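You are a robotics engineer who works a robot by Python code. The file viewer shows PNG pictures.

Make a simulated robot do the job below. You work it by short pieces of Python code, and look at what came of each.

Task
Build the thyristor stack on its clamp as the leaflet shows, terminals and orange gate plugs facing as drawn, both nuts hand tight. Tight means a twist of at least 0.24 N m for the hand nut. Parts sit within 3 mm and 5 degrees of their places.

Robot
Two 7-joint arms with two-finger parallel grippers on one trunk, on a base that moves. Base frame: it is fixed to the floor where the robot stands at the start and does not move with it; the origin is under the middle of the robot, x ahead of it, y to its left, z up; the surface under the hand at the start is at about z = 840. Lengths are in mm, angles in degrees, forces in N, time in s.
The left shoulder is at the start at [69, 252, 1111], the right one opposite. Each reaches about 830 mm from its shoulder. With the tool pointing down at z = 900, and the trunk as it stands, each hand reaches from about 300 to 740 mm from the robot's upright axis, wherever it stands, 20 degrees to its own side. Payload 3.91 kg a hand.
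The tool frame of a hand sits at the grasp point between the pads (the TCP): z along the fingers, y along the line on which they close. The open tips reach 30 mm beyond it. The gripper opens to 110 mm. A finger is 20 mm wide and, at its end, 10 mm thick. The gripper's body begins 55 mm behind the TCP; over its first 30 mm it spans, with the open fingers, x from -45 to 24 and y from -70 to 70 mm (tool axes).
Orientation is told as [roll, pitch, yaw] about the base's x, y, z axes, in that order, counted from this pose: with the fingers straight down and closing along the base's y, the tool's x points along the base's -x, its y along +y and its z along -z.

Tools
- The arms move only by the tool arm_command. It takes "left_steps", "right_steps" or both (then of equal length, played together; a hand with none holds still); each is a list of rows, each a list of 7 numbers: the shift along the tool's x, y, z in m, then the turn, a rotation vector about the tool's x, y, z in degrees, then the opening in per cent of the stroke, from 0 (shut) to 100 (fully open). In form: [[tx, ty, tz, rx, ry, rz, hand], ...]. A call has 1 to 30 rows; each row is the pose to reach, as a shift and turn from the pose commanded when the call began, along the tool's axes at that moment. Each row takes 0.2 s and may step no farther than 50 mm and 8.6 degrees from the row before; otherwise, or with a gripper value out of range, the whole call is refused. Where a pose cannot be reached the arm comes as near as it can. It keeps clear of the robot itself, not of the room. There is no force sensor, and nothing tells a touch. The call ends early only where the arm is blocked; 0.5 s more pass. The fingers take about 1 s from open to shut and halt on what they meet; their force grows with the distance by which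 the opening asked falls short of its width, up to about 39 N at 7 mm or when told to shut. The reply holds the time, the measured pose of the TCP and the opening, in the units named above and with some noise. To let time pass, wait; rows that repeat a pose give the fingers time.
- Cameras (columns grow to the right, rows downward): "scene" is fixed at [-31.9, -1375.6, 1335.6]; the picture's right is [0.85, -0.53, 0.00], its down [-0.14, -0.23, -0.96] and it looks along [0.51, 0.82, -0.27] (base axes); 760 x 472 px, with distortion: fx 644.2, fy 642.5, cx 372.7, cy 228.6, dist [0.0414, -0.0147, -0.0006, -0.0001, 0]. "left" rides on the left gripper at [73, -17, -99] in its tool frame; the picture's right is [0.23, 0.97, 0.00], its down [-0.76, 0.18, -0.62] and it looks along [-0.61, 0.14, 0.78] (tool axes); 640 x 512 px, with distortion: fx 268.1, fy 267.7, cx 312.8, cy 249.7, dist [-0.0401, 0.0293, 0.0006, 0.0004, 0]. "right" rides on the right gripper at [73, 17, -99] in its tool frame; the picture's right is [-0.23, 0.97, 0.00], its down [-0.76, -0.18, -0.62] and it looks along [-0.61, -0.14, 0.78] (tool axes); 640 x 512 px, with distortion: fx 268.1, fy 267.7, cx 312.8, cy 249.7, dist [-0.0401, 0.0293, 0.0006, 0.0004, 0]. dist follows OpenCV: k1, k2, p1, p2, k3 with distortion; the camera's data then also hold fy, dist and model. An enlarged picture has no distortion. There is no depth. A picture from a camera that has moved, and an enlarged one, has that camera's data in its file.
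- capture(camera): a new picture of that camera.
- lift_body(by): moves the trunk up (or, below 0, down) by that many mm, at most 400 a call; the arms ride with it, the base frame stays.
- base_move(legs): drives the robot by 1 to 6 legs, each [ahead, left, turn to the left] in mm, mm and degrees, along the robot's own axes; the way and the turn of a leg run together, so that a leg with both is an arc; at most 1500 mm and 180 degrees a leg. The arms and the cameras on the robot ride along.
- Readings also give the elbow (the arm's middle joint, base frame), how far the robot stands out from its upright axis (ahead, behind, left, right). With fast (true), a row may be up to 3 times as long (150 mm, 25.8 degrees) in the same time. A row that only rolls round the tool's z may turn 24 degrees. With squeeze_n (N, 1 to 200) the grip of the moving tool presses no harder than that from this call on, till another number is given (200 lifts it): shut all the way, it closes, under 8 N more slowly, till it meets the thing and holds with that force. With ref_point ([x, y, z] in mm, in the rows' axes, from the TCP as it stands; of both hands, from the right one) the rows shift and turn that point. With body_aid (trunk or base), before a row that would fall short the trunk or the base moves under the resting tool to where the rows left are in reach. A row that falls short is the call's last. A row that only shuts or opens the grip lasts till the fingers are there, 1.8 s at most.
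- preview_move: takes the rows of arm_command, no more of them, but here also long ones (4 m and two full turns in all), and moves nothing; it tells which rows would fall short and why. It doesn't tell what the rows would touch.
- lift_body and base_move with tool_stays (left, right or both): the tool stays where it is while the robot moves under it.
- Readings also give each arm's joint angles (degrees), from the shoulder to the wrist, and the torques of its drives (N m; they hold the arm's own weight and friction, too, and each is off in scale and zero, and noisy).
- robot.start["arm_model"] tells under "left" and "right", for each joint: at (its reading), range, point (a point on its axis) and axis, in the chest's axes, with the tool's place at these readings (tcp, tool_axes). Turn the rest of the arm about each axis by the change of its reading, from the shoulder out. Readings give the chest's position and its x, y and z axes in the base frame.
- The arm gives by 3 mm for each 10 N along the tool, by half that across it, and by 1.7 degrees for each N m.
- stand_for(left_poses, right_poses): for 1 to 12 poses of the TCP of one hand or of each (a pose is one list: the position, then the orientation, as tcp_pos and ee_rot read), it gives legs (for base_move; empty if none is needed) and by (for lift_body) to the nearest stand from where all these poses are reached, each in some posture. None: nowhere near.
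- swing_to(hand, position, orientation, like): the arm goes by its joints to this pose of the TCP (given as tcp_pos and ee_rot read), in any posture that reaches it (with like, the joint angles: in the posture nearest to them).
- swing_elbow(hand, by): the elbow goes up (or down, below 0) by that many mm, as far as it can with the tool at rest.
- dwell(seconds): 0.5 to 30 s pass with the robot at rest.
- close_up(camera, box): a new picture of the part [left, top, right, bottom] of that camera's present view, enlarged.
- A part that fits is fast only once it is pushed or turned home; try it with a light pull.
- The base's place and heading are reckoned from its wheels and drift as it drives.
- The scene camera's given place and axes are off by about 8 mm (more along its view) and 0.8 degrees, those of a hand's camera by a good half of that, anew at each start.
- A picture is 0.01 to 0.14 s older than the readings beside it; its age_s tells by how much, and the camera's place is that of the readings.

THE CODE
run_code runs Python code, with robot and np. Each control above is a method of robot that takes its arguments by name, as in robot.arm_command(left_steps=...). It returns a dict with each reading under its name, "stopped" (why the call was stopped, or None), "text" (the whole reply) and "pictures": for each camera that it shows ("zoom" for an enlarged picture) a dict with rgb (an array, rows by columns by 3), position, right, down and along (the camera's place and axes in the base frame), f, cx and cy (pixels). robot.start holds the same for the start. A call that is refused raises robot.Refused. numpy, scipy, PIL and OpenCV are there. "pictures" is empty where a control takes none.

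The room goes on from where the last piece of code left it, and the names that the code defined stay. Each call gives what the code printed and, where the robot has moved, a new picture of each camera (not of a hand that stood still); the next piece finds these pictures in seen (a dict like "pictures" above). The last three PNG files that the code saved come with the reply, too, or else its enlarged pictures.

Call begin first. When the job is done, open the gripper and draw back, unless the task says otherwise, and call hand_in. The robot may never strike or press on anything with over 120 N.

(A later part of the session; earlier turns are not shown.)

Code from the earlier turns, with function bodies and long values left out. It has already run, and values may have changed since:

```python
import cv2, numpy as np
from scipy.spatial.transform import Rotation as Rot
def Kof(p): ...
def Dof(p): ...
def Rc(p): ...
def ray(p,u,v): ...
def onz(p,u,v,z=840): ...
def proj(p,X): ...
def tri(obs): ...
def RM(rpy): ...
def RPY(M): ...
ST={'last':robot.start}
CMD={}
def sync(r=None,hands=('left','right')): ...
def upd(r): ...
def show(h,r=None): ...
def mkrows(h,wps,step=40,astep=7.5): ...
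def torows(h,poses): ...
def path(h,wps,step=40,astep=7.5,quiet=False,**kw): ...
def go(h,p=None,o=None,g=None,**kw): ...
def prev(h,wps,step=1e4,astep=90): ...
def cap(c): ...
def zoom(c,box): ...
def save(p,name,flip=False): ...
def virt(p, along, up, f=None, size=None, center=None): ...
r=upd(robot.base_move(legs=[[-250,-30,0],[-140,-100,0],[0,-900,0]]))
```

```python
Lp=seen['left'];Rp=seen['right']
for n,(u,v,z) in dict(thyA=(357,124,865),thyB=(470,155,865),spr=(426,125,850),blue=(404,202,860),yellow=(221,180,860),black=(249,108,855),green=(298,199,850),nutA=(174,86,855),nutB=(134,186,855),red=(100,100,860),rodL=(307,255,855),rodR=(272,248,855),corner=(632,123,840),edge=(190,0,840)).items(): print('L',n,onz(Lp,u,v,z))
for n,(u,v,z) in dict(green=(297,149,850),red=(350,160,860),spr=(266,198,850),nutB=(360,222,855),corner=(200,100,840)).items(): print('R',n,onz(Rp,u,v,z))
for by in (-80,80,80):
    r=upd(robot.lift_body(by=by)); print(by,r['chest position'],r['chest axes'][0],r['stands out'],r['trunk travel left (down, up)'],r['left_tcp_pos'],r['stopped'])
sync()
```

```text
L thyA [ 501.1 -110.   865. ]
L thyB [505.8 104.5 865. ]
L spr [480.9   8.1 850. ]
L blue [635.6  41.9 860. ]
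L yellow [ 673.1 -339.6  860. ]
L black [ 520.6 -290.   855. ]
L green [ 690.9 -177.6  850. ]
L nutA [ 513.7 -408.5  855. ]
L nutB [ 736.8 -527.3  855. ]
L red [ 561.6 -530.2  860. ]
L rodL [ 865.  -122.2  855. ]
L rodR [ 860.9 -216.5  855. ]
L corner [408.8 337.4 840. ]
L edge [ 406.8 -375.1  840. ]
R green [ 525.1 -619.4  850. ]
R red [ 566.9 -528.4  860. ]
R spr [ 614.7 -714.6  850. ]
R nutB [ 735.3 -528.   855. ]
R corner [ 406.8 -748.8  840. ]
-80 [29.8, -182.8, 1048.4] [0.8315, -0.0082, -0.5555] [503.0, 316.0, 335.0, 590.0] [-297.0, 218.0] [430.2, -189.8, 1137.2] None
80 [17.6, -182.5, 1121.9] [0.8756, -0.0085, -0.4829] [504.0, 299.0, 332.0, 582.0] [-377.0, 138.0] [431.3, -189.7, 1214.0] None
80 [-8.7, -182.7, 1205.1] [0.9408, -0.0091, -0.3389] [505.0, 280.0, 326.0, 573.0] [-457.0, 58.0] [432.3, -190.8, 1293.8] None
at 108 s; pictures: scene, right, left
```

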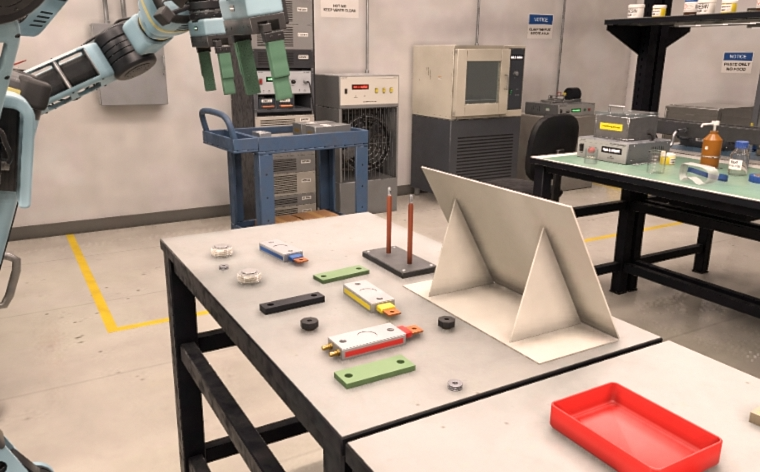

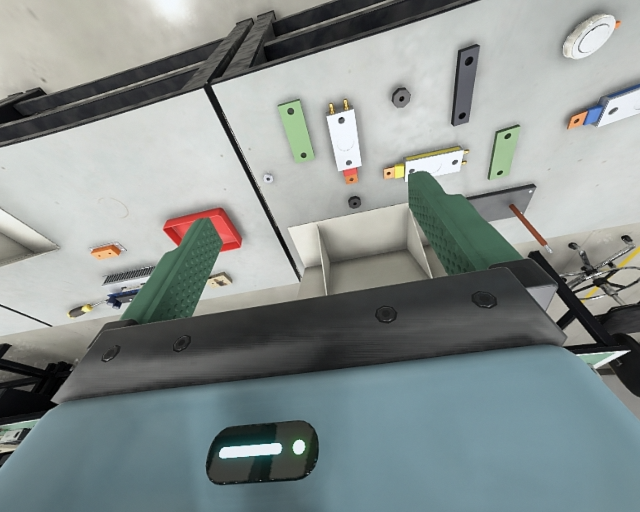

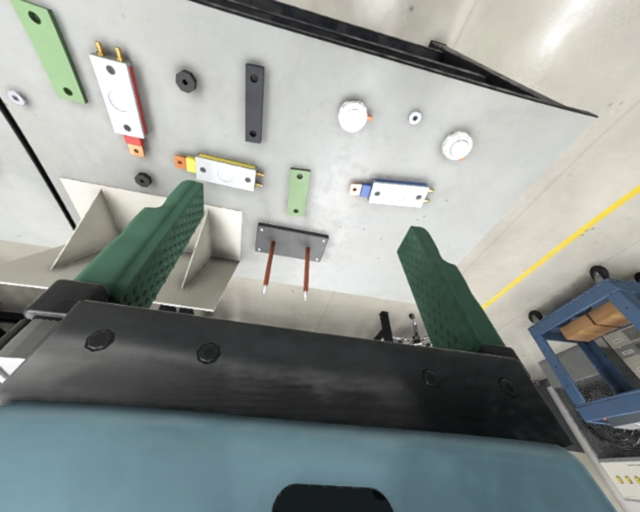

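```python
r=upd(robot.lift_body(by=-80)); sync()
go('right',[480,-560,1100],[0,0,-32])
Sp=cap('scene'); uv=proj(Sp,[CMD['right'][0]])[0]; print(uv)
z=zoom('scene',[uv[0]-130,uv[1]-190,uv[0]+130,uv[1]+40]); ZG=z
```

```text
right pos [476.9, -560.6, 1099.8] rot [0.2, -0.3, -32.2] w 110.0 q [-3.8, 135.3, 34.0, 90.2, 127.0, -82.9, 55.3] stop None t 111.9
   err [-3.1 -0.6 -0.2] [ 0.  -0.4 -0.2]
[372.5 208.2]
at 112 s; pictures: scene, right, left, 075_zoom.png
```

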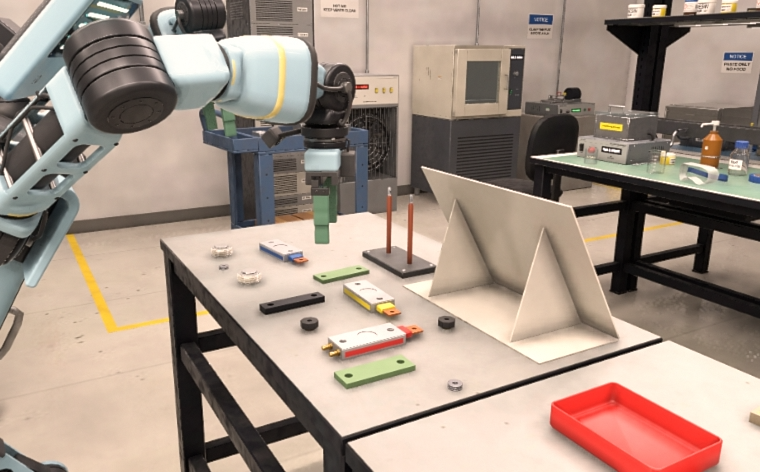

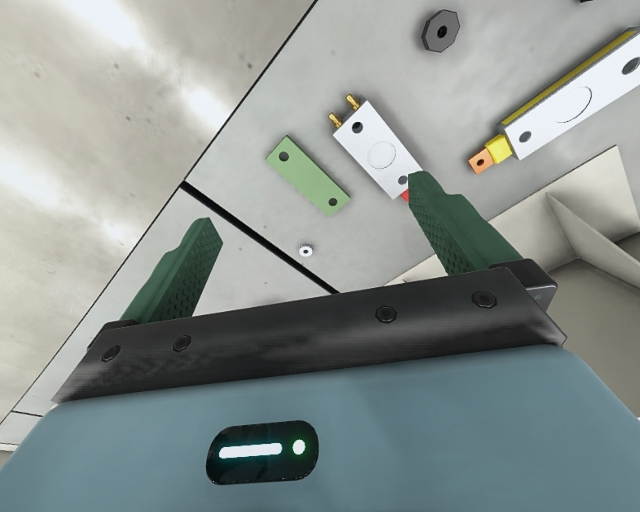

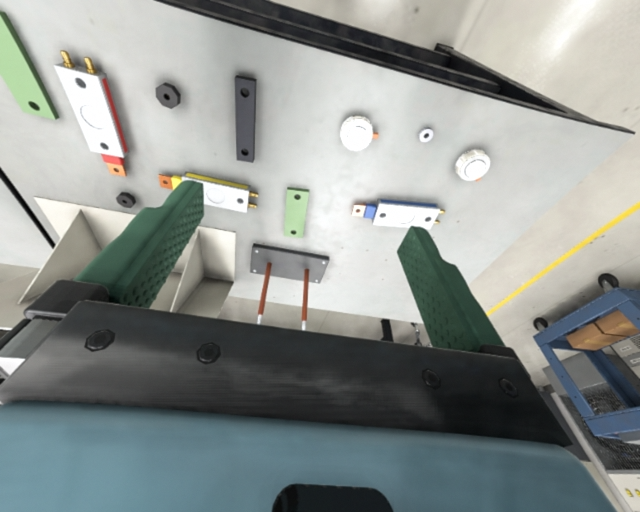

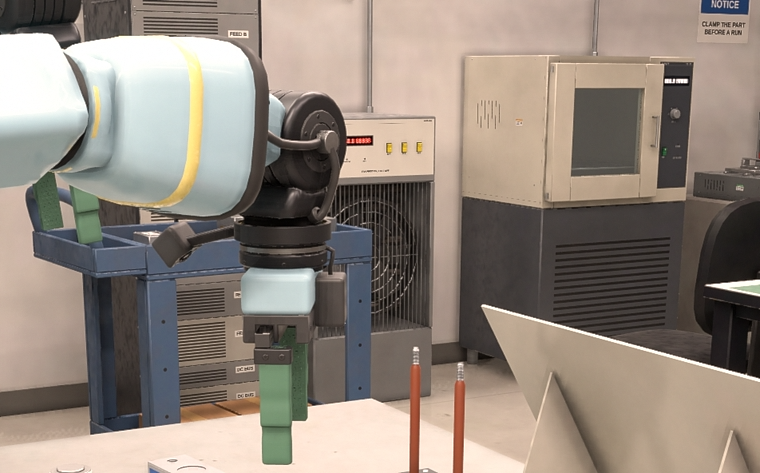

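```python
go('right',None,[0,0,-29],0)
go('right',None,None,0)
z=zoom('scene',[245,95,385,255]); ZG=z
print(z['f'],z['cx'],z['cy'],z['rgb'].shape)
save(cv2.resize(z['rgb'],None,fx=2,fy=2,interpolation=cv2.INTER_CUBIC),'a.png')
```

```text
right pos [477.7, -558.7, 1101.0] rot [0.1, 0.0, -29.0] w 0.1 q [-4.2, 135.3, 34.6, 89.8, 126.9, -83.5, 52.3] stop None t 113.8
   err [-2.3  1.3  1. ] [ 0.1 -0.   0. ]
right pos [478.1, -558.9, 1100.9] rot [0.1, 0.0, -29.0] w 0.1 q [-4.3, 135.3, 34.6, 89.8, 127.0, -83.5, 52.2] stop None t 114.1
   err [-1.9  1.1  0.9] [ 0.1 -0.   0. ]
1901.0 549.9 394.4 (473, 760, 3)
at 114 s; pictures: scene, right, a.png
```

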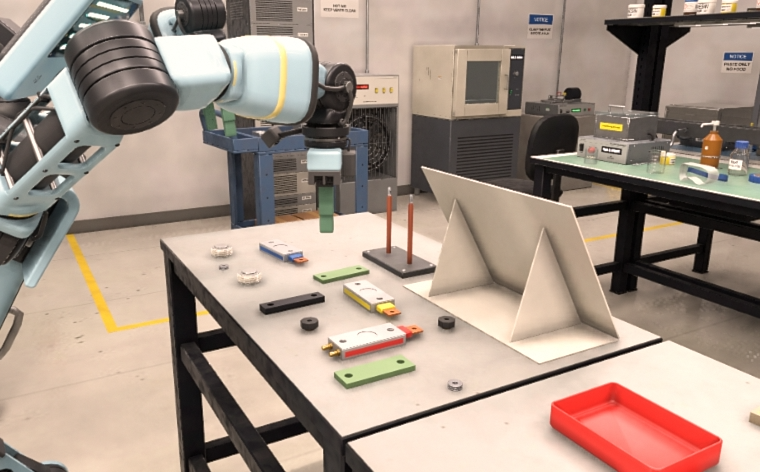

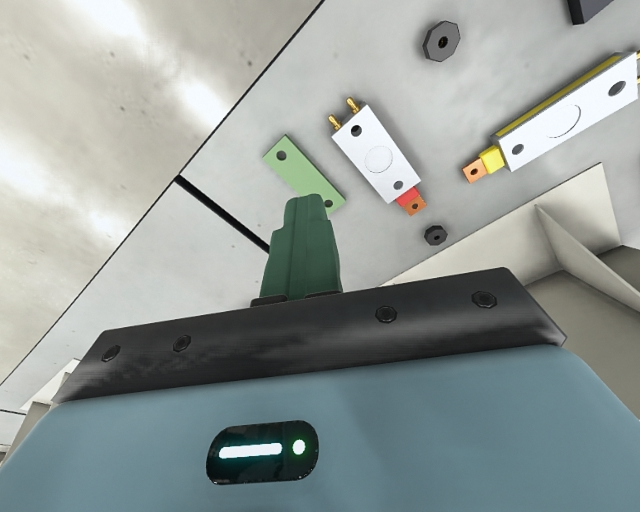

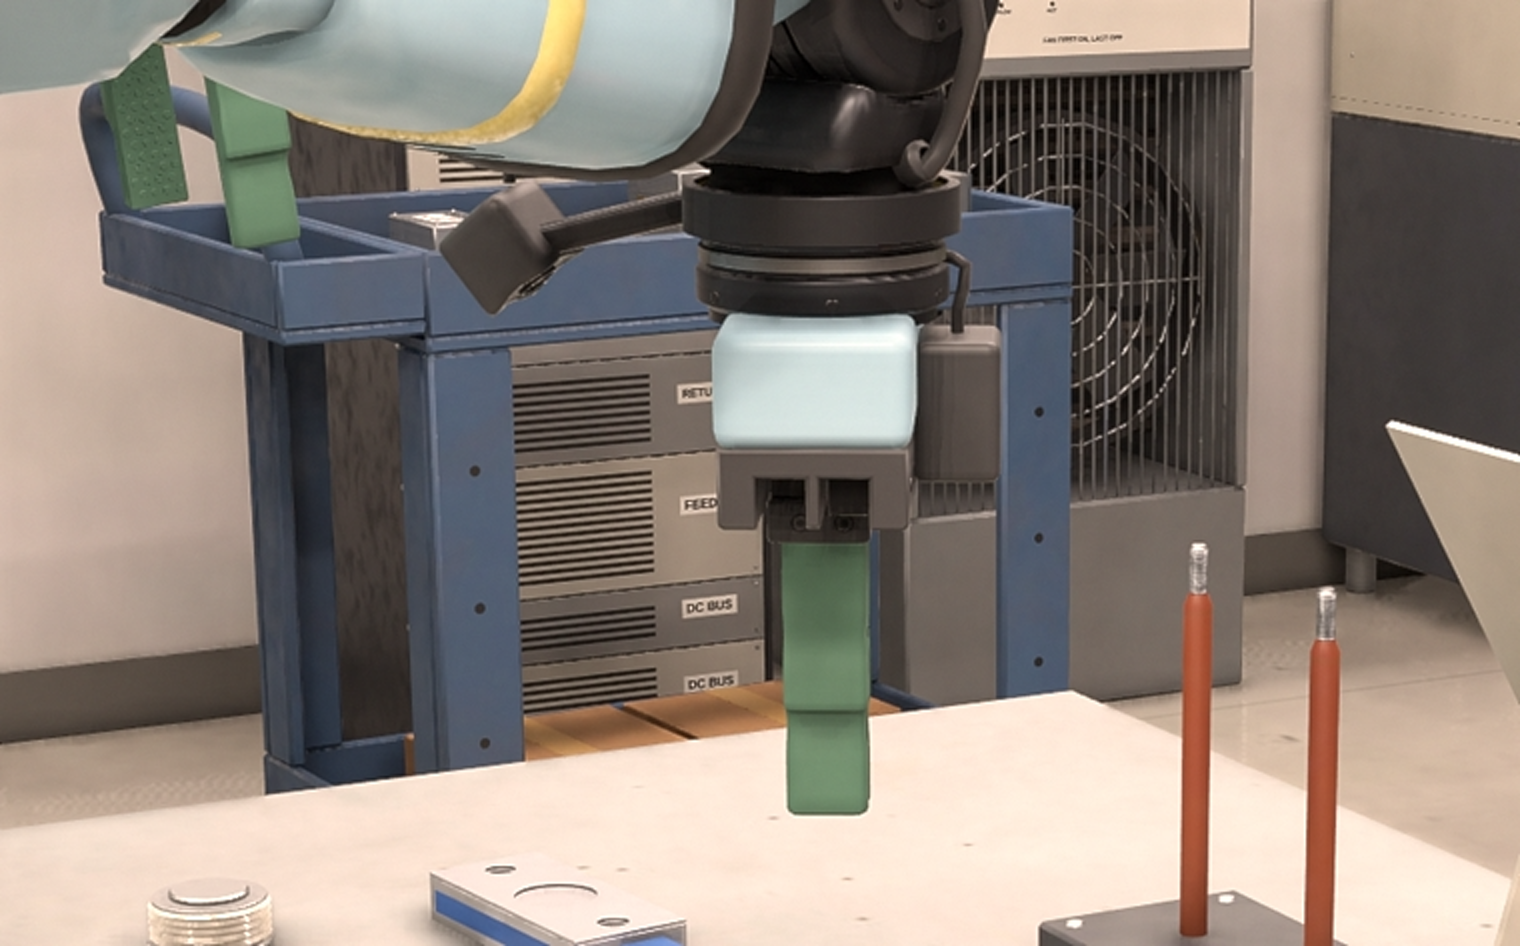

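```python
r=prev('left',[([400,130,1150],[0,0,-45])],astep=30)
if 'every row' in r['text']: go('left',[400,130,1150],[0,0,-45])
go('right',[450,-520,1150],[0,0,0],100)
r=upd(robot.base_move(legs=[[100,170,10]])); sync(); print(r['text'])
```

```text
every row is in reach
left pos [401.5, 130.6, 1149.7] rot [-0.1, -0.1, -44.8] w 110.1 q [142.5, 58.5, -79.4, 105.8, -67.9, 115.2, -170.7] stop None t 116.4
   err [ 1.5  0.6 -0.3] [-0.1 -0.   0.2]
right pos [447.5, -518.4, 1150.2] rot [0.0, -0.4, 0.1] w 109.8 q [-0.5, 135.2, 42.2, 93.8, 128.2, -90.2, 30.9] stop None t 117.6
   err [-2.5  1.6  0.2] [ 0.  -0.4  0.1]
clock: 120.1
left_tcp_pos: [426.6, 373.5, 1148.0]
left_ee_rot: [-0.2, -0.1, -35.2]
left_grip_width: 110.1
left_joint angles: [142.4, 58.5, -79.4, 105.9, -67.8, 115.2, -170.6]
left_joint torques: [15.35, -1.84, 5.19, -2.25, 0.27, -0.04, -0.04]
left_elbow: [211.6, 546.7, 1195.7]
right_tcp_pos: [584.0, -258.6, 1149.6]
right_ee_rot: [0.1, -0.3, 9.6]
right_grip_width: 109.8
right_joint angles: [-0.6, 135.3, 42.1, 93.7, 128.3, -90.1, 31.0]
right_joint torques: [15.36, 5.24, 8.9, -4.05, 0.02, 0.01, 0.17]
right_elbow: [332.3, -437.5, 1320.3]
trunk travel left (down, up): [-377.0, 138.0]
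robot x, y, heading: [54.0, -8.3, 8.8]
stands out: [537.0, 299.0, 593.0, 552.0]
chest position: [99.8, -0.5, 1122.1]
chest axes: [[0.8648, 0.1382, -0.4826], [-0.158, 0.9874, -0.0004], [0.4765, 0.0766, 0.8758]]
at 120 s; pictures: scene, right, left
```

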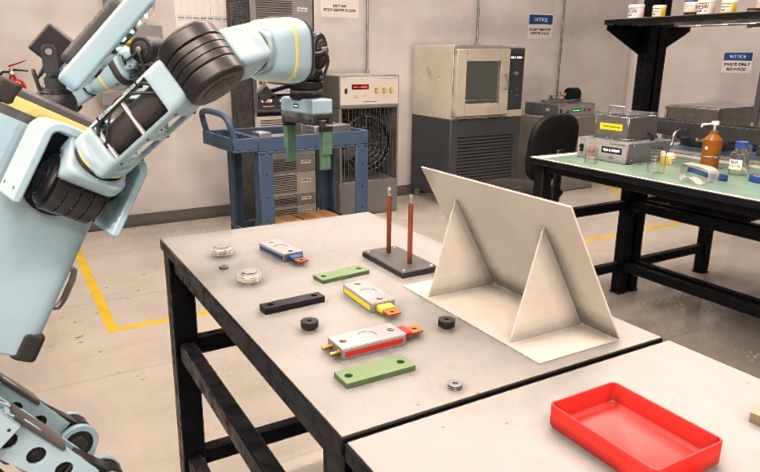

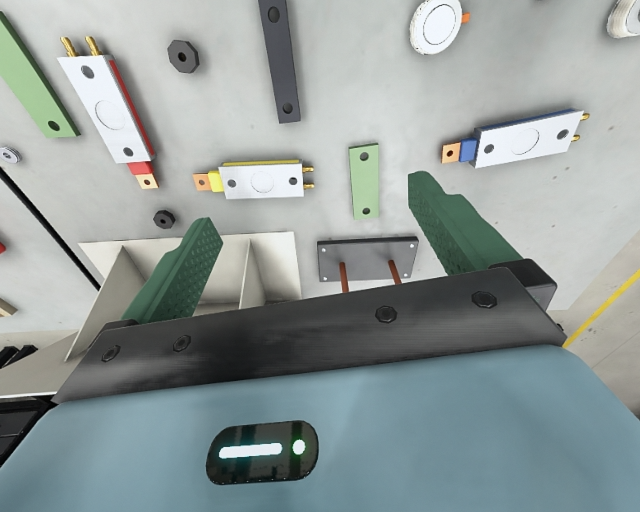

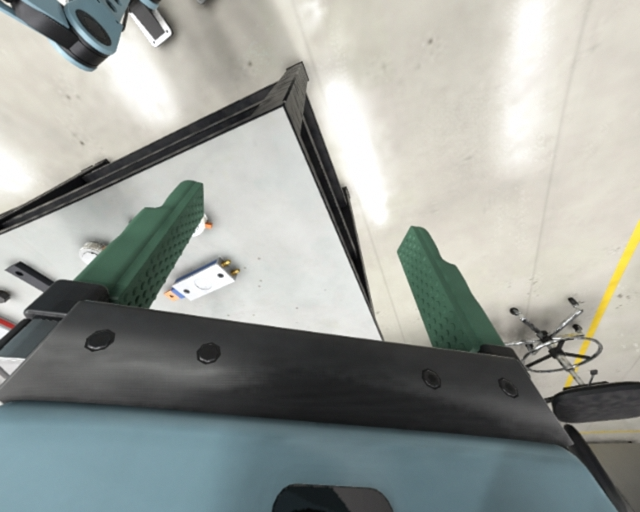

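```python
p=seen['left']
print('toe',onz(p,165,42,30),'knee',[onz(p,95,68,z) for z in (350,400,450,500)])
print('table edge',onz(p,284,106),onz(p,0,237),'leg foot',onz(p,301,62,0))
r=upd(robot.base_move(legs=[[130,-20,0]])); sync(); print(r['robot x, y, heading'],r['stopped'],r['chest position'])
```

```text
toe [ 163.2 -104.2   30. ] knee [array([ 188.7, -193.5,  350. ]), array([ 198.1, -160.4,  400. ]), array([ 207.6, -127.3,  450. ]), array([217. , -94.1, 500. ])]
table edge [410.3 335.5 840. ] [ 411.  -259.4  840. ] leg foot [403.3 327.7   0. ]
[183.0, -7.9, 9.5] None [230.9, 2.6, 1122.6]
at 122 s; pictures: scene, right, left
```

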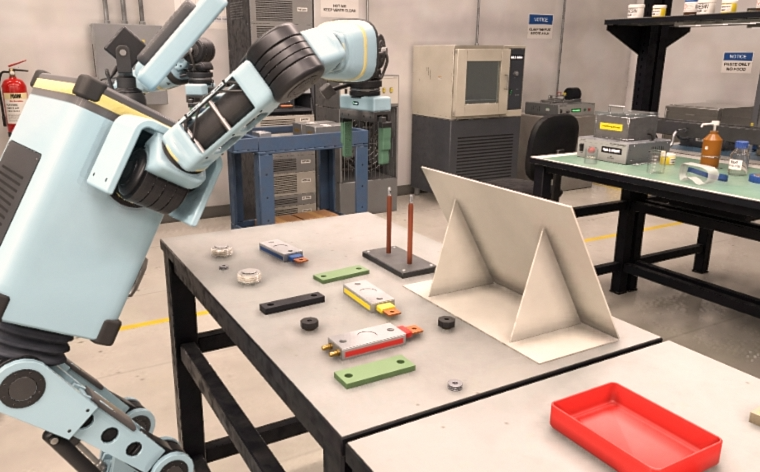

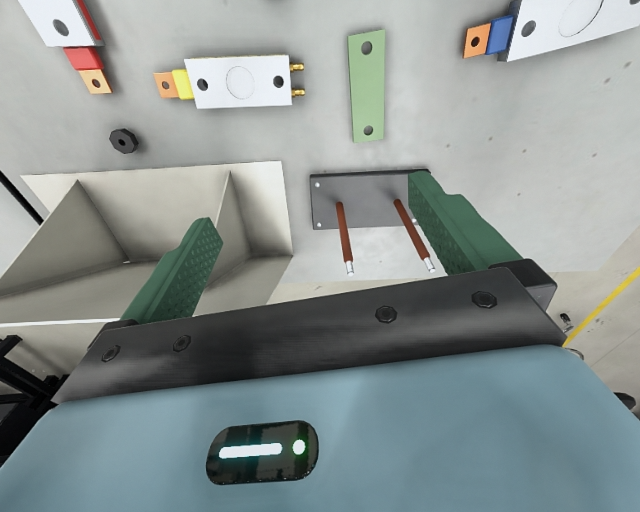

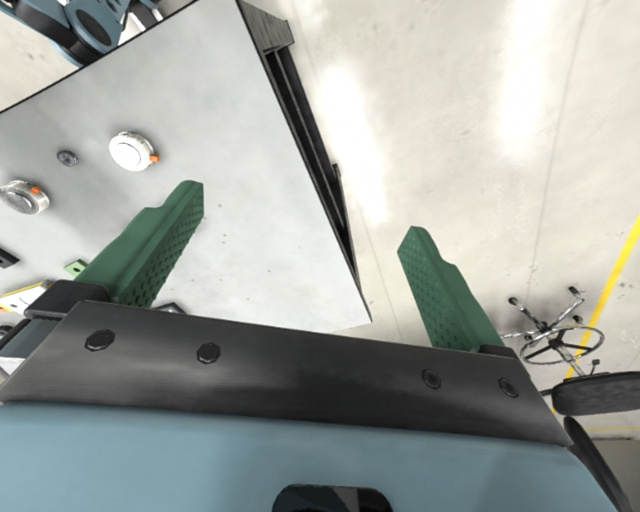

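```python
for yaw in (90,-90):
    print('yaw',yaw); prev('right',[([750,-170,1120],[0,0,yaw]),([863,-169,1080],None),([863,-169,885],None),([863,-120,1080],None)],astep=45)
for nm,p,yaw in [('greenB',[691,-178],0),('red',[565,-529],0),('yellow',[673,-340],90),('yellow',[673,-340],-90),('blue',[636,42],90),('blue',[636,42],-90),('greenA',[525,-620],0),('black',[520,-290],0),('sprA',[615,-715],0),('nutA',[514,-408],0),('thyA',[501,-110],90),('thyB',[506,105],90),('sprB',[481,8],90)]:
    print(nm,yaw,end=' '); prev('right',[(p+[1050],[0,0,yaw]),(p+[872],None)],astep=45)
```

```text
yaw 90
right hand would fall short: row 3, 4, 5 (row 3: joint 2 at its end (1 is at the shoulder); short by 37.0 mm and 0.0 degrees; another posture of the arm reaches the last pose; with body_aid the robot looks for a place from which the rows are in reach)
yaw -90
right hand would fall short: row 4, 5, 6 (row 4: joint 2 at its end (1 is at the shoulder); short by 39.0 mm and 0.0 degrees; another posture of the arm reaches the last pose; with body_aid the robot looks for a place from which the rows are in reach)
greenB 0 every row is in reach
red 0 every row is in reach
yellow 90 every row is in reach
yellow -90 every row is in reach
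blue 90 right hand would fall short: row 2, 3 (row 2: joint 2 at its end (1 is at the shoulder); short by 108.0 mm and 27.0 degrees; another posture of the arm reaches the last pose; with body_aid the robot looks for a place from which the rows are in reach)
blue -90 right hand would fall short: row 2, 3, 4 (row 2: joint 2 at its end (1 is at the shoulder); short by 4.0 mm and 0.0 degrees; another posture of the arm reaches the last pose; with body_aid the robot looks for a place from which the rows are in reach)
greenA 0 every row is in reach
black 0 right hand would fall short: row 2 (row 2: joint 4 at its end (1 is at the shoulder); short by 145.0 mm and 0.0 degrees; the last pose is in reach with the trunk moved by 50.0 mm; with body_aid the robot looks for a place from which the rows are in reach)
sprA 0 every row is in reach
nutA 0 every row is in reach
thyA 90 right hand would fall short: row 3 (row 3: joint 4 at its end (1 is at the shoulder); short by 100.0 mm and 0.0 degrees; another posture of the arm reaches the last pose; with body_aid the robot looks for a place from which the rows are in reach)
thyB 90 right hand would fall short: row 2, 3 (row 2: joint 2 at its end (1 is at the shoulder); short by 179.0 mm and 34.0 degrees; another posture of the arm reaches the last pose; with body_aid the robot looks for a place from which the rows are in reach)
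sprB 90 right hand would fall short: row 2, 3 (row 2: joint 2 at its end (1 is at the shoulder); short by 80.0 mm and 18.0 degrees; another posture of the arm reaches the last pose; with body_aid the robot looks for a place from which the rows are in reach)
at 122 s; pictures: scene
```

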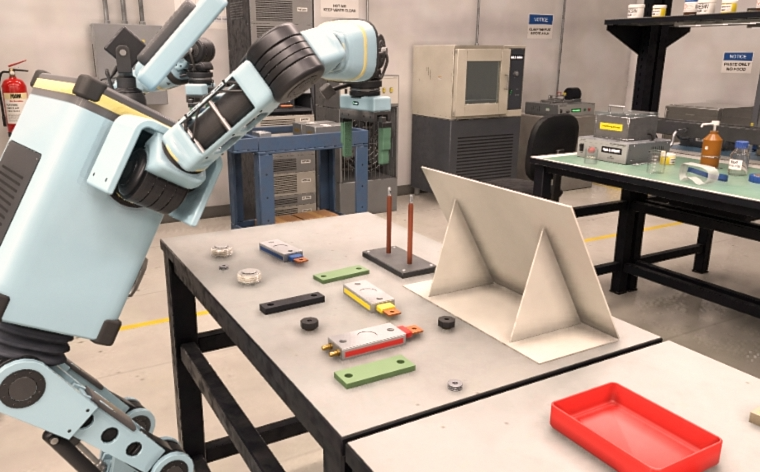

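```python
from scipy.optimize import least_squares
AM=robot.start['arm_model']
def fk(h,q,r=None,full=False):
    r=r or ST['last']; m=AM[h]
    Rm=np.eye(3); t=np.zeros(3); pts=[]
    for i in range(7):
        a=np.array(m['axis'][i]); c=np.array(m['point'][i]); pts.append(Rm@c+t)
        Ri=Rot.from_rotvec(a/np.linalg.norm(a)*np.radians(q[i]-m['at'][i])).as_matrix()
        t=t+Rm@(c-Ri@c); Rm=Rm@Ri
    p=Rm@np.array(m['tcp'])+t; M=Rm@np.array(m['tool_axes']).T
    C=np.array(r['chest axes']).T; c0=np.array(r['chest position'])
    if full: return C@p+c0,C@M,[C@x+c0 for x in pts]
    return C@p+c0,C@M
for h in ('left','right'):
    p,M=fk(h,ST['last'][h+'_joint angles']); print(p,RPY(M),ST['last'][h+'_tcp_pos'],ST['last'][h+'_ee_rot'])
def ik(h,p,M,q0,r=None,w=0.02):
    rg=np.array(AM[h]['range']); mid=rg.mean(1); hw=(rg[:,1]-rg[:,0])/2
    def f(q):
        pp,MM=fk(h,q,r)
        return np.r_[pp-p,np.degrees(Rot.from_matrix(MM@M.T).as_rotvec())*2,w*100*((q-mid)/hw)**4]
    s=least_squares(f,np.clip(q0,rg[:,0]+1,rg[:,1]-1),bounds=(rg[:,0],rg[:,1]))
    return s.x,np.linalg.norm(s.fun[:6])
for q0 in ([135,20,-85,60,-90,90,-100],[135,20,-85,60,90,-90,60]):
  print('seed',q0)
  for p,yaw in [([863,-169,1080],90),([863,-169,1080],-90),([863,-169,1080],0),([863,-169,885],90),([863,-169,885],-90),([691,-178,872],0),([565,-529,872],0),([636,42,872],90),([636,42,872],-90),([501,-110,880],90),([506,105,880],90),([520,-290,872],0)]:
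    q,e=ik('right',np.array(p,float),RM([0,0,yaw]),np.array(q0,float)); print(p,yaw,q,round(e,1),'elbow',fk('right',q,full=True)[2][3])
```

```text
[ 555.8  377.5 1149.1] [ -0.2  -0.1 -34.8] [555.4, 378.3, 1148.4] [-0.3, -0.2, -34.8]
[ 714.7 -253.3 1150.9] [ 0.1 -0.3  9.8] [714.3, -252.7, 1150.7] [0.1, -0.4, 9.9]
seed [135, 20, -85, 60, -90, 90, -100]
[863, -169, 1080] 90 [ 169.5   27.5 -147.    99.9  -90.9   46.8 -172. ] 94.2 elbow [ 520.6 -345.8 1331.2]
[863, -169, 1080] -90 [ 140.4   26.7 -104.9   53.2  -71.8   97.6  -55.4] 0.0 elbow [ 597.2 -317.5 1219.8]
[863, -169, 1080] 0 [ 139.4   27.  -102.6   53.2  -73.6   98.6 -145.1] 0.0 elbow [ 598.3 -318.4 1215.8]
[863, -169, 885] 90 [ 146.8   27.4 -147.    94.8 -103.    39.4 -172. ] 68.6 elbow [ 587.7 -334.4 1232.9]
[863, -169, 885] -90 [118.8  31.5 -97.6  62.  -86.4  83.3 -50.3] 0.0 elbow [ 608.9 -340.8 1109. ]
[691, -178, 872] 0 [ 117.5   52.8  -97.3  111.6  -93.8   82.5 -111.5] 0.0 elbow [ 551.6 -450.2 1104.1]
[565, -529, 872] 0 [  82.1  109.8  -73.2  113.8  -86.2   68.8 -165.4] 0.1 elbow [ 279.6 -571.9 1171.4]
[636, 42, 872] 90 [ 124.5   16.8 -105.3  103.3  -90.1   75.7 -172. ] 7.0 elbow [ 622.4 -257.3 1137.4]
[636, 42, 872] -90 [ 120.5   17.6 -100.7  101.5  -90.5   79.7    3.2] 0.0 elbow [ 623.1 -261.3 1117. ]
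[501, -110, 880] 90 [ 123.9   42.5 -105.7  144.   -97.2   79.9 -159. ] 1.3 elbow [ 583.6 -400.8 1128.6]
[506, 105, 880] 90 [ 122.3    3.1 -100.4  111.1  -90.5   79.2 -152.9] 0.0 elbow [ 616.7 -177.3 1127.7]
[520, -290, 872] 0 [ 103.9   87.   -87.6  144.   -97.2   84.  -113.3] 8.1 elbow [ 389.1 -561.9 1102.1]
seed [135, 20, -85, 60, 90, -90, 60]
[863, -169, 1080] 90 [ 139.2   27.  -102.2   53.2  106.1  -98.7  -55.1] 0.0 elbow [ 598.5 -318.4 1215.2]
[863, -169, 1080] -90 [ 139.6   26.9 -103.    53.2  106.7  -98.4  124.8] 0.0 elbow [ 598.2 -318.1 1216.5]
[863, -169, 1080] 0 [ 139.2   27.  -102.2   53.2  106.1  -98.7   34.9] 0.0 elbow [ 598.5 -318.5 1215.2]
[863, -169, 885] 90 [117.5  31.7 -94.9  62.   91.6 -84.5 -50.3] 0.0 elbow [ 608.6 -341.5 1103.4]
[863, -169, 885] -90 [117.6  31.7 -95.1  62.   91.8 -84.4 129.7] 0.0 elbow [ 608.7 -341.4 1103.9]
[691, -178, 872] 0 [116.5  52.9 -96.1 111.6  85.8 -83.2  68.5] 0.0 elbow [ 551.2 -450.4 1100.8]
[565, -529, 872] 0 [ 71.5 111.2 -66.2 113.8  96.4 -64.6  14.1] 0.0 elbow [ 287.3 -568.  1190.9]
[636, 42, 872] 90 [119.4  17.8 -99.4 101.5  88.7 -80.8   3.2] 0.0 elbow [ 623.  -262.4 1111.6]
[636, 42, 872] -90 [ 150.     1.3 -136.6  101.5  122.9  -45.2  172. ] 0.1 elbow [ 579.6 -181.7 1266.9]
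[501, -110, 880] 90 [ 120.1   43.3 -101.9  144.    82.1  -82.9   20.5] 1.2 elbow [ 582.3 -404.  1112.7]
[506, 105, 880] 90 [121.2   3.3 -99.5 111.1  88.8 -80.4  27.1] 0.0 elbow [ 617.1 -178.3 1121.8]
[520, -290, 872] 0 [103.5  87.  -87.1 144.   82.7 -84.   66.7] 8.0 elbow [ 389.  -561.9 1102. ]
at 122 s; pictures: none, as the robot has not moved
```

```python
def base_to(x,y,hd,via=None,**kw):
    legs=[]; bx,by,bh=ST['last']['robot x, y, heading']
    for (tx,ty,th) in (via or [])+[(x,y,hd)]:
        c,s=np.cos(np.radians(bh)),np.sin(np.radians(bh)); dx,dy=tx-bx,ty-by
        if abs(th-bh)>1.5:
            if np.hypot(dx,dy)>5: legs.append([float(c*dx+s*dy),float(-s*dx+c*dy),0])
            legs.append([0,0,float(th-bh)]); bh=th
        else: legs.append([float(c*dx+s*dy),float(-s*dx+c*dy),0])
        bx,by=tx,ty
    r=upd(robot.base_move(legs=legs,**kw)); sync(); print('base',r['robot x, y, heading'],r['stopped'],'chest',r['chest position']); return r
go('right',[680,-253,1200],None)
base_to(-150,130,9.5)
p=CMD['right'][0].copy(); M=CMD['right'][1]
q,e=ik('right',p,M,np.array([135,30,-90,80,100,-95,50.])); print(q,e,p)
r=upd(robot.swing_to(hand='right',position=list(map(float,p)),orientation=list(map(float,RPY(M))),like=list(map(float,q)))); sync(); show('right'); print(r['right_elbow'],r['chest position'])
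```

```text
right pos [683.5, -253.5, 1197.6] rot [0.1, -0.4, 9.9] w 109.8 q [5.9, 134.8, 43.5, 94.5, 131.5, -96.2, 32.4] stop None t 122.8
   err [ 3.5 -0.5 -2.4] [0. 0. 0.]
base [-151.8, 131.7, 10.2] None chest [-102.3, 138.7, 1122.9]
[ 158.    54.1  -94.9   94.6  116.1 -114.1   44.7] 0.05346715788991229 [ 350.7 -115.1 1198.4]
Traceback (most recent call last):
  File "code31", line 16, in <module>
    r=upd(robot.swing_to(hand='right',position=list(map(float,p)),orientation=list(map(float,RPY(M))),like=list(map(float,q)))); sync(); show('right'); print(r['right_elbow'],r['chest position'])
          ~~~~~~~~~~~~~~^^^^^^^^^^^^^^^^^^^^^^^^^^^^^^^^^^^^^^^^^^^^^^^^^^^^^^^^^^^^^^^^^^^^^^^^^^^^^^^^^^^^^^^^^^^^^^^^^^^^^^
Refused: it found no way there; nothing moved
at 125 s; pictures: scene, right, left
```

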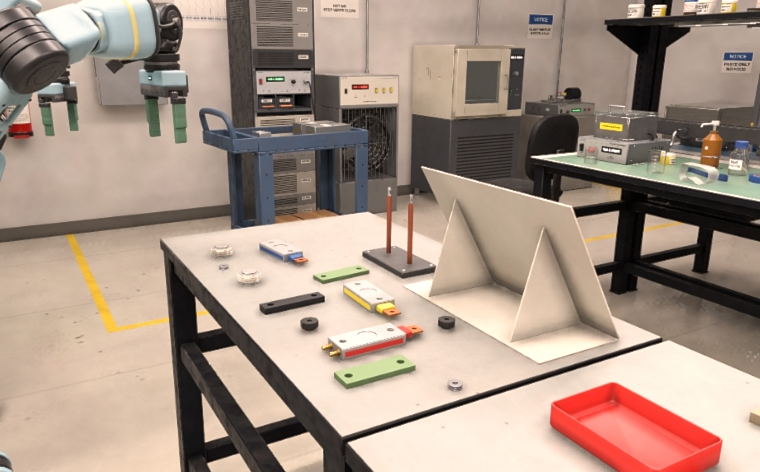

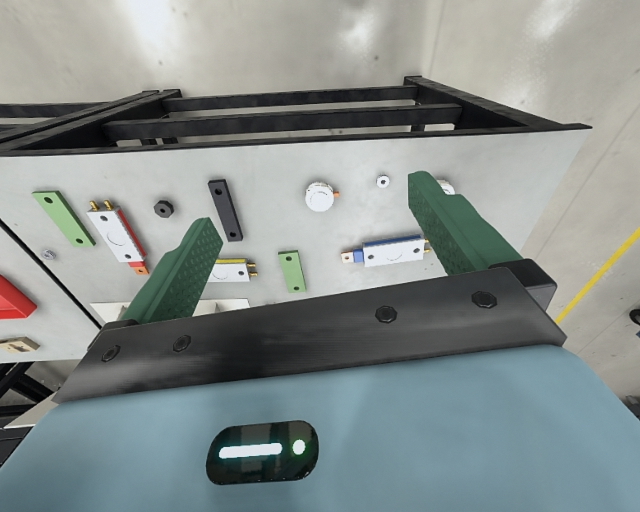

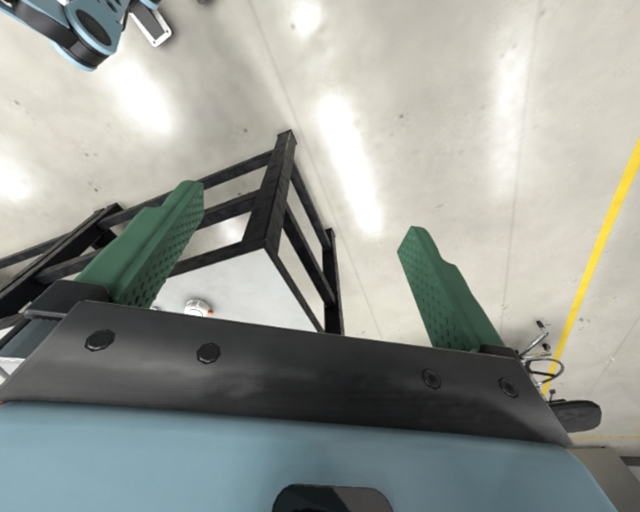

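```python
qs=[[20,110,20,95,115,-90,20],[65,90,-30,95,110,-90,20],[110,70,-70,95,105,-92,25],[130,45,-88,90,103,-95,45]]
qq=np.array(ST['last']['right_joint angles'])
for q in qs:
    for t in (0.5,1):
        p,M,pts=fk('right',qq+(np.array(q)-qq)*t,full=True); print(p,RPY(M),'elbow',pts[3])
    qq=np.array(q)
```

```text
[ 367.5 -217.7 1163.9] [ 3.2 -4.6  4.5] elbow [  81.3 -361.5 1290.8]
[ 369.7 -295.5 1098. ] [ 6.7 -6.3  1.4] elbow [  57.7 -403.  1231. ]
[ 347.4 -337.8 1037.4] [13.9 -3.3 -5.6] elbow [  30.6 -427.  1174.1]
[ 350.1 -313.3  971.7] [20.4  0.7 -3.9] elbow [  45.  -429.2 1116.6]
[ 379.4 -247.   961.8] [23.4  0.2  2.3] elbow [  91.6 -411.9 1088.1]
[ 408.7 -173.4  985.3] [19.5 -2.1 10.9] elbow [ 148.6 -380.9 1102. ]
[ 426.9  -92.  1004.1] [15.2  0.2 11.9] elbow [ 204.3 -332.4 1123.3]
[ 432.8  -18.9 1032.1] [ 6.9  0.  11.4] elbow [ 242.9 -274.2 1164.1]
at 125 s; pictures: none, as the robot has not moved
```

```python
base_to(-270,130,10)
for q in qs:
    p,M=fk('right',q)
    try:
        r=upd(robot.swing_to(hand='right',position=list(map(float,p)),orientation=list(map(float,RPY(M))),like=list(map(float,q)))); sync(); show('right')
    except robot.Refused as e: print('refused',q,e); break
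```

```text
base [-274.1, 127.6, 10.0] None chest [-222.2, 136.8, 1121.0]
right pos [251.3, -295.7, 1095.8] rot [6.6, -6.3, 1.6] w 109.8 q [20.0, 110.0, 19.9, 95.1, 114.9, -89.9, 20.1] stop None t 129.0
right pos [231.5, -315.0, 970.4] rot [20.5, 0.7, -3.6] w 109.8 q [51.9, 90.4, -17.2, 95.0, 110.5, -89.5, 19.6] stop None t 131.2
right pos [288.5, -173.9, 983.0] rot [19.4, -1.9, 10.8] w 109.8 q [107.7, 69.7, -65.9, 95.1, 104.1, -93.6, 25.7] stop None t 133.9
right pos [313.7, -19.5, 1021.3] rot [6.9, 0.4, 11.4] w 109.8 q [127.7, 45.0, -85.8, 90.2, 101.5, -95.9, 45.3] stop None t 135.6
at 136 s; pictures: scene, right, left
```

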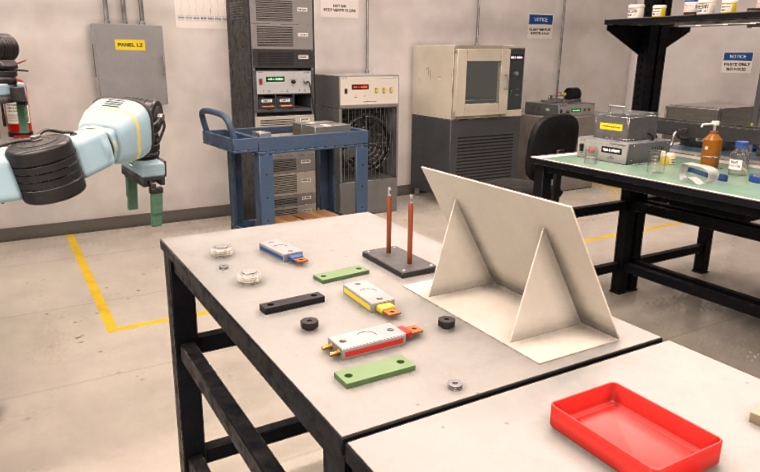

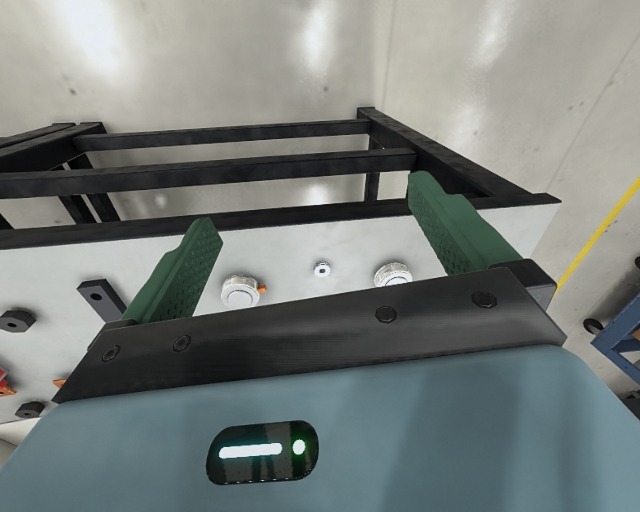

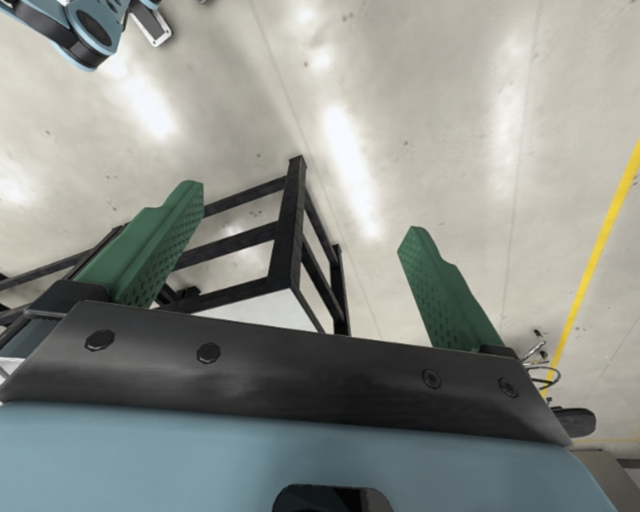

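```python
go('right',[210,30,1100],[0,0,10])
base_to(185,140,10,via=[(100,140,10)])
show('right'); print(ST['last']['right_elbow'])
for yaw in (90,-90):
    print('yaw',yaw); prev('right',[([750,-170,1120],[0,0,yaw]),([863,-169,1080],None),([863,-169,885],None),([863,-220,1080],None)],astep=45)
for p in ([863,-169,1080],[863,-169,885],[863,-217,1040]):
    q,e=ik('right',np.array(p,float),RM([0,0,90]),np.array([130,30,-90,60,100,-90,-50.])); print(q,e,fk('right',q,full=True)[2][3])
```

```text
right pos [209.4, 27.7, 1101.3] rot [0.1, 0.0, 10.1] w 109.8 q [138.1, 40.8, -83.0, 106.0, 110.0, -104.2, 68.6] stop None t 136.9
   err [-0.6 -2.3  1.3] [0.1 0.  0.1]
base [152.5, 145.5, 10.8] stopped in leg 2: the robot was blocked (the scanner: something stands in the base's way); the commanded pose is now the measured one chest [206.0, 152.9, 1122.8]
right pos [638.8, 50.8, 1101.3] rot [0.2, 0.0, 10.8] w 109.8 q [138.1, 40.8, -83.0, 105.9, 110.0, -104.2, 68.5] stop stopped in leg 2: the robot was blocked (the scanner: something stands in the base's way); the commanded pose is now the measured one t 143.0
[557.7, -234.6, 1202.7]
yaw 90
every row is in reach
yaw -90
every row is in reach
[ 139.1   37.5 -103.3   42.5  101.4 -101.2  -75. ] 0.029499766516243333 [ 565.5 -218.2 1204.3]
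[116.   43.6 -92.4  53.2  90.9 -85.4 -69.7] 0.009239764522518271 [ 565.4 -247.1 1099.3]
[ 134.8   42.7 -101.1   43.1   98.1  -98.4  -79.3] 0.024073703363311456 [ 559.6 -244.1 1180.6]
at 143 s; pictures: scene, right, left
```

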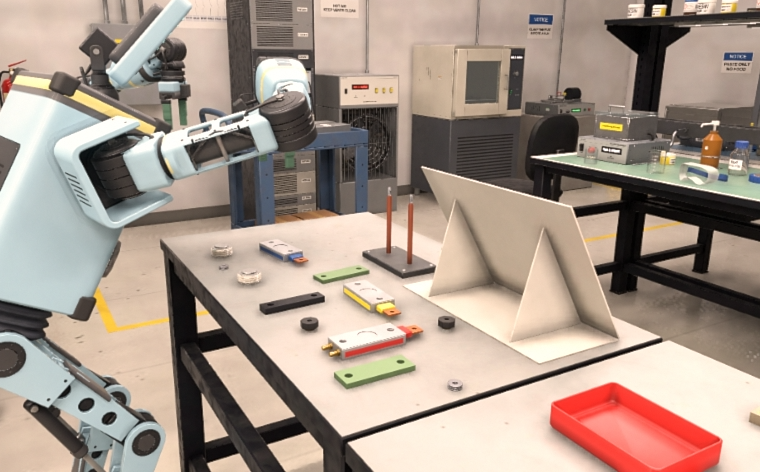

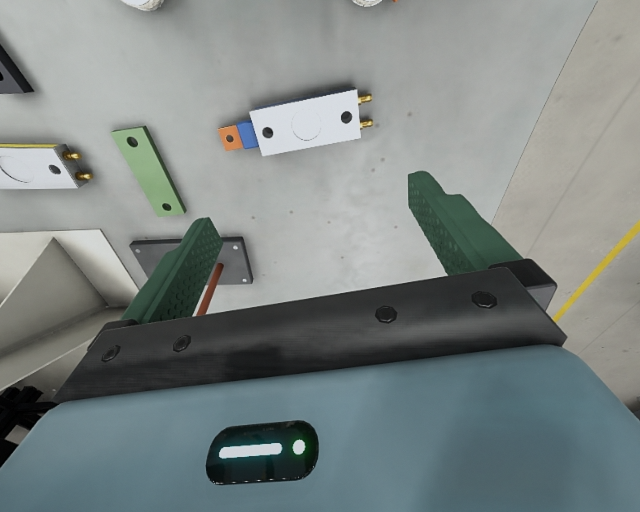

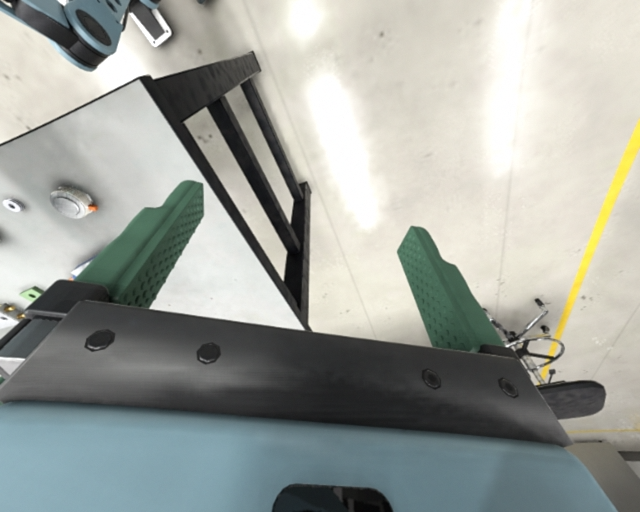

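```python
p=seen['left']; print('table edge',onz(p,139,78),onz(p,0,146))
p=seen['right']; print('green holes',onz(p,132,142,848),onz(p,167,207,848),'screws',onz(p,135,248,855),onz(p,237,247,855),onz(p,249,279,855))
VIEWS=[]
def snap(h='right',box=None):
    r=robot.capture(camera=h) if box is None else robot.close_up(camera=h,box=[int(b) for b in box])
    p=r['pictures'][h if box is None else 'zoom']; p=dict(p)
    for k in (h+'_tcp_pos',h+'_ee_rot'):
        if k in r: p[k]=r[k]
    return p,r
p,r=snap(); print(r.keys()); print(r['text'])
np.set_printoptions(precision=4); print({k:v for k,v in p.items() if k!='rgb'}); np.set_printoptions(precision=1)
p2,r=snap(); np.set_printoptions(precision=4); print({k:v for k,v in p2.items() if k!='rgb'}); np.set_printoptions(precision=1)
```

```text
table edge [408.3 333.4 840. ] [408.9  77.5 840. ]
green holes [ 656.4 -181.   848. ] [ 751.5 -171.9  848. ] screws [ 820.7 -250.   855. ] [826.4 -80.4 855. ] [899.8 -74.9 855. ]
dict_keys(['stopped', 'text', 'taken', 'pictures'])
taken
{'position': array([ 564.2,   54. , 1199.2]), 'right': array([0.0434, 0.999 , 0.0021]), 'down': array([ 0.7819, -0.0353,  0.6223]), 'along': array([ 0.6218, -0.0254, -0.7828]), 'f': 268.1, 'cx': 312.8, 'cy': 249.7, 'fy': 267.7, 'dist': array([-0.0401,  0.0293,  0.0006,  0.0004,  0.    ]), 'model': 'radial', 'age_s': 0.041}
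{'position': array([ 564.2,   54. , 1199.2]), 'right': array([0.0434, 0.999 , 0.0021]), 'down': array([ 0.7819, -0.0353,  0.6223]), 'along': array([ 0.6218, -0.0254, -0.7828]), 'f': 268.1, 'cx': 312.8, 'cy': 249.7, 'fy': 267.7, 'dist': array([-0.0401,  0.0293,  0.0006,  0.0004,  0.    ]), 'model': 'radial', 'age_s': 0.041}
at 143 s; pictures: none, as the robot has not moved
```

```python
CAL={'right':np.zeros(6),'left':np.zeros(6)}   # rotvec (deg, camera axes), shift (mm, camera axes)
def corr(p,h='right',cal=None):
    c=CAL[h] if cal is None else cal
    U,_,Vt=np.linalg.svd(Rc(p)); Rn=U@Vt
    Rr=Rn@Rot.from_rotvec(np.radians(c[:3])).as_matrix(); q=dict(p)
    q['position']=np.array(p['position'])+Rn@c[3:6]; q['right'],q['down'],q['along']=Rr.T; q['raw']=(np.array(p['position'],float),Rn)
    return q
def cam(h='right'): return corr(cap(h),h)
def zoomat(X,rad,h='right',full=None,minw=107):
    full=full or cam(h); X=np.array(X,float)
    c=(X-full['position'])@Rc(full)
    if c[2]<20: return None
    uv=proj(full,X)[0]
    if abs(c[0]/c[2])>1.35 or abs(c[1]/c[2])>1.1 or not(3<uv[0]<637 and 3<uv[1]<509): return None
    w=max(minw/2,rad*268/c[2]*np.linalg.norm(c)/c[2]*1.25); hh=w*0.8
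    u0=np.clip(uv[0],w,640-w) if w<320 else 320; v0=np.clip(uv[1],hh,512-hh) if hh<256 else 256
    return corr(zoom(h,[max(0,u0-w),max(0,v0-hh),min(640,u0+w),min(512,v0+hh)]),h)
def ortho(p,C,half,res=0.1,ax=None):
    # picture of the plane through C (axes ax: columns u,v); default: u=+y to the right, v=+x down (as seen from the label side)
    ax=np.array([[0,1,0],[1,0,0.]]).T if ax is None else ax
    hu,hv=(half,half) if np.isscalar(half) else half
    gu,gv=np.meshgrid(np.arange(-hu,hu+1e-6,res),np.arange(-hv,hv+1e-6,res))
    X=np.array(C,float)+gu[...,None]*ax[:,0]+gv[...,None]*ax[:,1]
    c=(X-p['position'])@Rc(p); x=c[...,0]/c[...,2]; y=c[...,1]/c[...,2]
    k=Dof(p); r2=x*x+y*y; d=1+k[0]*r2+k[1]*r2*r2
    xd=x*d+2*k[2]*x*y+k[3]*(r2+2*x*x); yd=y*d+k[2]*(r2+2*y*y)+2*k[3]*x*y
    mu=(p['f']*xd+p['cx']).astype(np.float32); mv=(p.get('fy',p['f'])*yd+p['cy']).astype(np.float32)
    return cv2.remap(p['rgb'],mu,mv,cv2.INTER_LINEAR),X
def fitcircle(P):
    A=np.c_[2*P,np.ones(len(P))]; s=np.linalg.lstsq(A,(P**2).sum(1),rcond=None)[0]; c=s[:2]; r=np.sqrt(s[2]+c@c); return c,r,np.linalg.norm(P-c,axis=1)-r
def edgecircle(img,c0,r0,res,sign=0,band=2.0,arcs=None,n=90):
    # refine a circle on an ortho picture; c0 in px, r0 in mm
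    g=cv2.GaussianBlur(img.astype(np.float32),(0,0),0.15/res); c=np.array(c0,float); r=r0/res
    th=np.linspace(0,2*np.pi,n,endpoint=False)
    if arcs is not None: th=th[arcs(np.degrees(th))]
    for b in (band,band/2,0.6):
        rr=r+np.arange(-b/res,b/res,0.5)
        mu=(c[0]+np.cos(th)[:,None]*rr).astype(np.float32); mv=(c[1]+np.sin(th)[:,None]*rr).astype(np.float32)
        pr=cv2.remap(g,mu,mv,cv2.INTER_LINEAR); d=np.gradient(pr,axis=1)
        s=np.linalg.norm(d,axis=2) if sign==0 else sign*d.mean(2)
        k=s.argmax(1); P=np.c_[c[0]+np.cos(th)*rr[k],c[1]+np.sin(th)*rr[k]]
        ok=np.ones(len(P),bool)
        for it in range(4):
            c,r,e=fitcircle(P[ok]); e=np.linalg.norm(P-c,axis=1)-r; ok=np.abs(e)<max(2.5*np.median(np.abs(e))*1.48,0.08/res)
    return c,r*res,float(np.std(e[ok])*res),ok.mean()
def findhole(z,C,r0=6.5,half=22,res=0.1,ax=None):
    img,X=ortho(z,C,half,res,ax); g=cv2.GaussianBlur(img.astype(np.float32).mean(2),(0,0),2)
    n=int((r0+2.5)/res); yy,xx=np.mgrid[-n:n+1,-n:n+1]*res; rr=np.hypot(xx,yy)
    T=np.where(rr<r0-0.5,-1/(rr<r0-0.5).sum(),0)+np.where((rr>r0+0.5)&(rr<r0+2.5),1/((rr>r0+0.5)&(rr<r0+2.5)).sum(),0)
    sc=cv2.matchTemplate(g,T.astype(np.float32),cv2.TM_CCORR); _,mx,_,loc=cv2.minMaxLoc(sc)
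    c,r,sd,fr=edgecircle(img,(loc[0]+n,loc[1]+n),r0,res,sign=1,band=1.5)
    P=X[0,0]+(X[0,1]-X[0,0])*c[0]+(X[1,0]-X[0,0])*c[1]
    vis=img.copy(); cv2.circle(vis,(int(c[0]*16),int(c[1]*16)),int(r/res*16),(255,0,0),1,cv2.LINE_AA,4)
    return dict(P=P,r=r,sd=sd,fr=fr,score=mx,vis=vis)
def tile(ims,n=4,size=None):
    ims=[cv2.resize(i,size) if size else i for i in ims]; h=max(i.shape[0] for i in ims); w=max(i.shape[1] for i in ims)
    out=np.zeros((h*((len(ims)+n-1)//n),w*min(n,len(ims)),3),np.uint8)
    for k,i in enumerate(ims): out[(k//n)*h:(k//n)*h+i.shape[0],(k%n)*w:(k%n)*w+i.shape[1]]=i
    return out
p=cam()
FE={'G1':onz(p,132,142,848),'G2':onz(p,167,207,848),'B1':onz(p,268,133,860),'B2':onz(p,346,117,860),'Y2':onz(p,55,169,860)}
ims=[]
for k,X in FE.items():
    d=findhole(zoomat(X,20,full=p),X); print(k,d['P'],round(d['r'],2),round(d['sd'],2),d['fr'],d['score']); ims.append(d['vis'])
save(tile(ims,3),'a.png')
```

```text
G1 [ 656.2 -180.7  848. ] 6.66 0.05 1.0 119.88304901123047
G2 [ 751.3 -172.4  848. ] 6.65 0.05 0.9777777777777777 103.99651336669922
B1 [650.7  -3.7 860. ] 6.73 0.04 1.0 150.58343505859375
B2 [637.7  90.7 860. ] 6.77 0.04 0.9333333333333333 196.8218231201172
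Y2 [ 683.4 -290.3  860. ] 6.7 0.05 1.0 115.05513763427734
at 143 s; pictures: a.png
```

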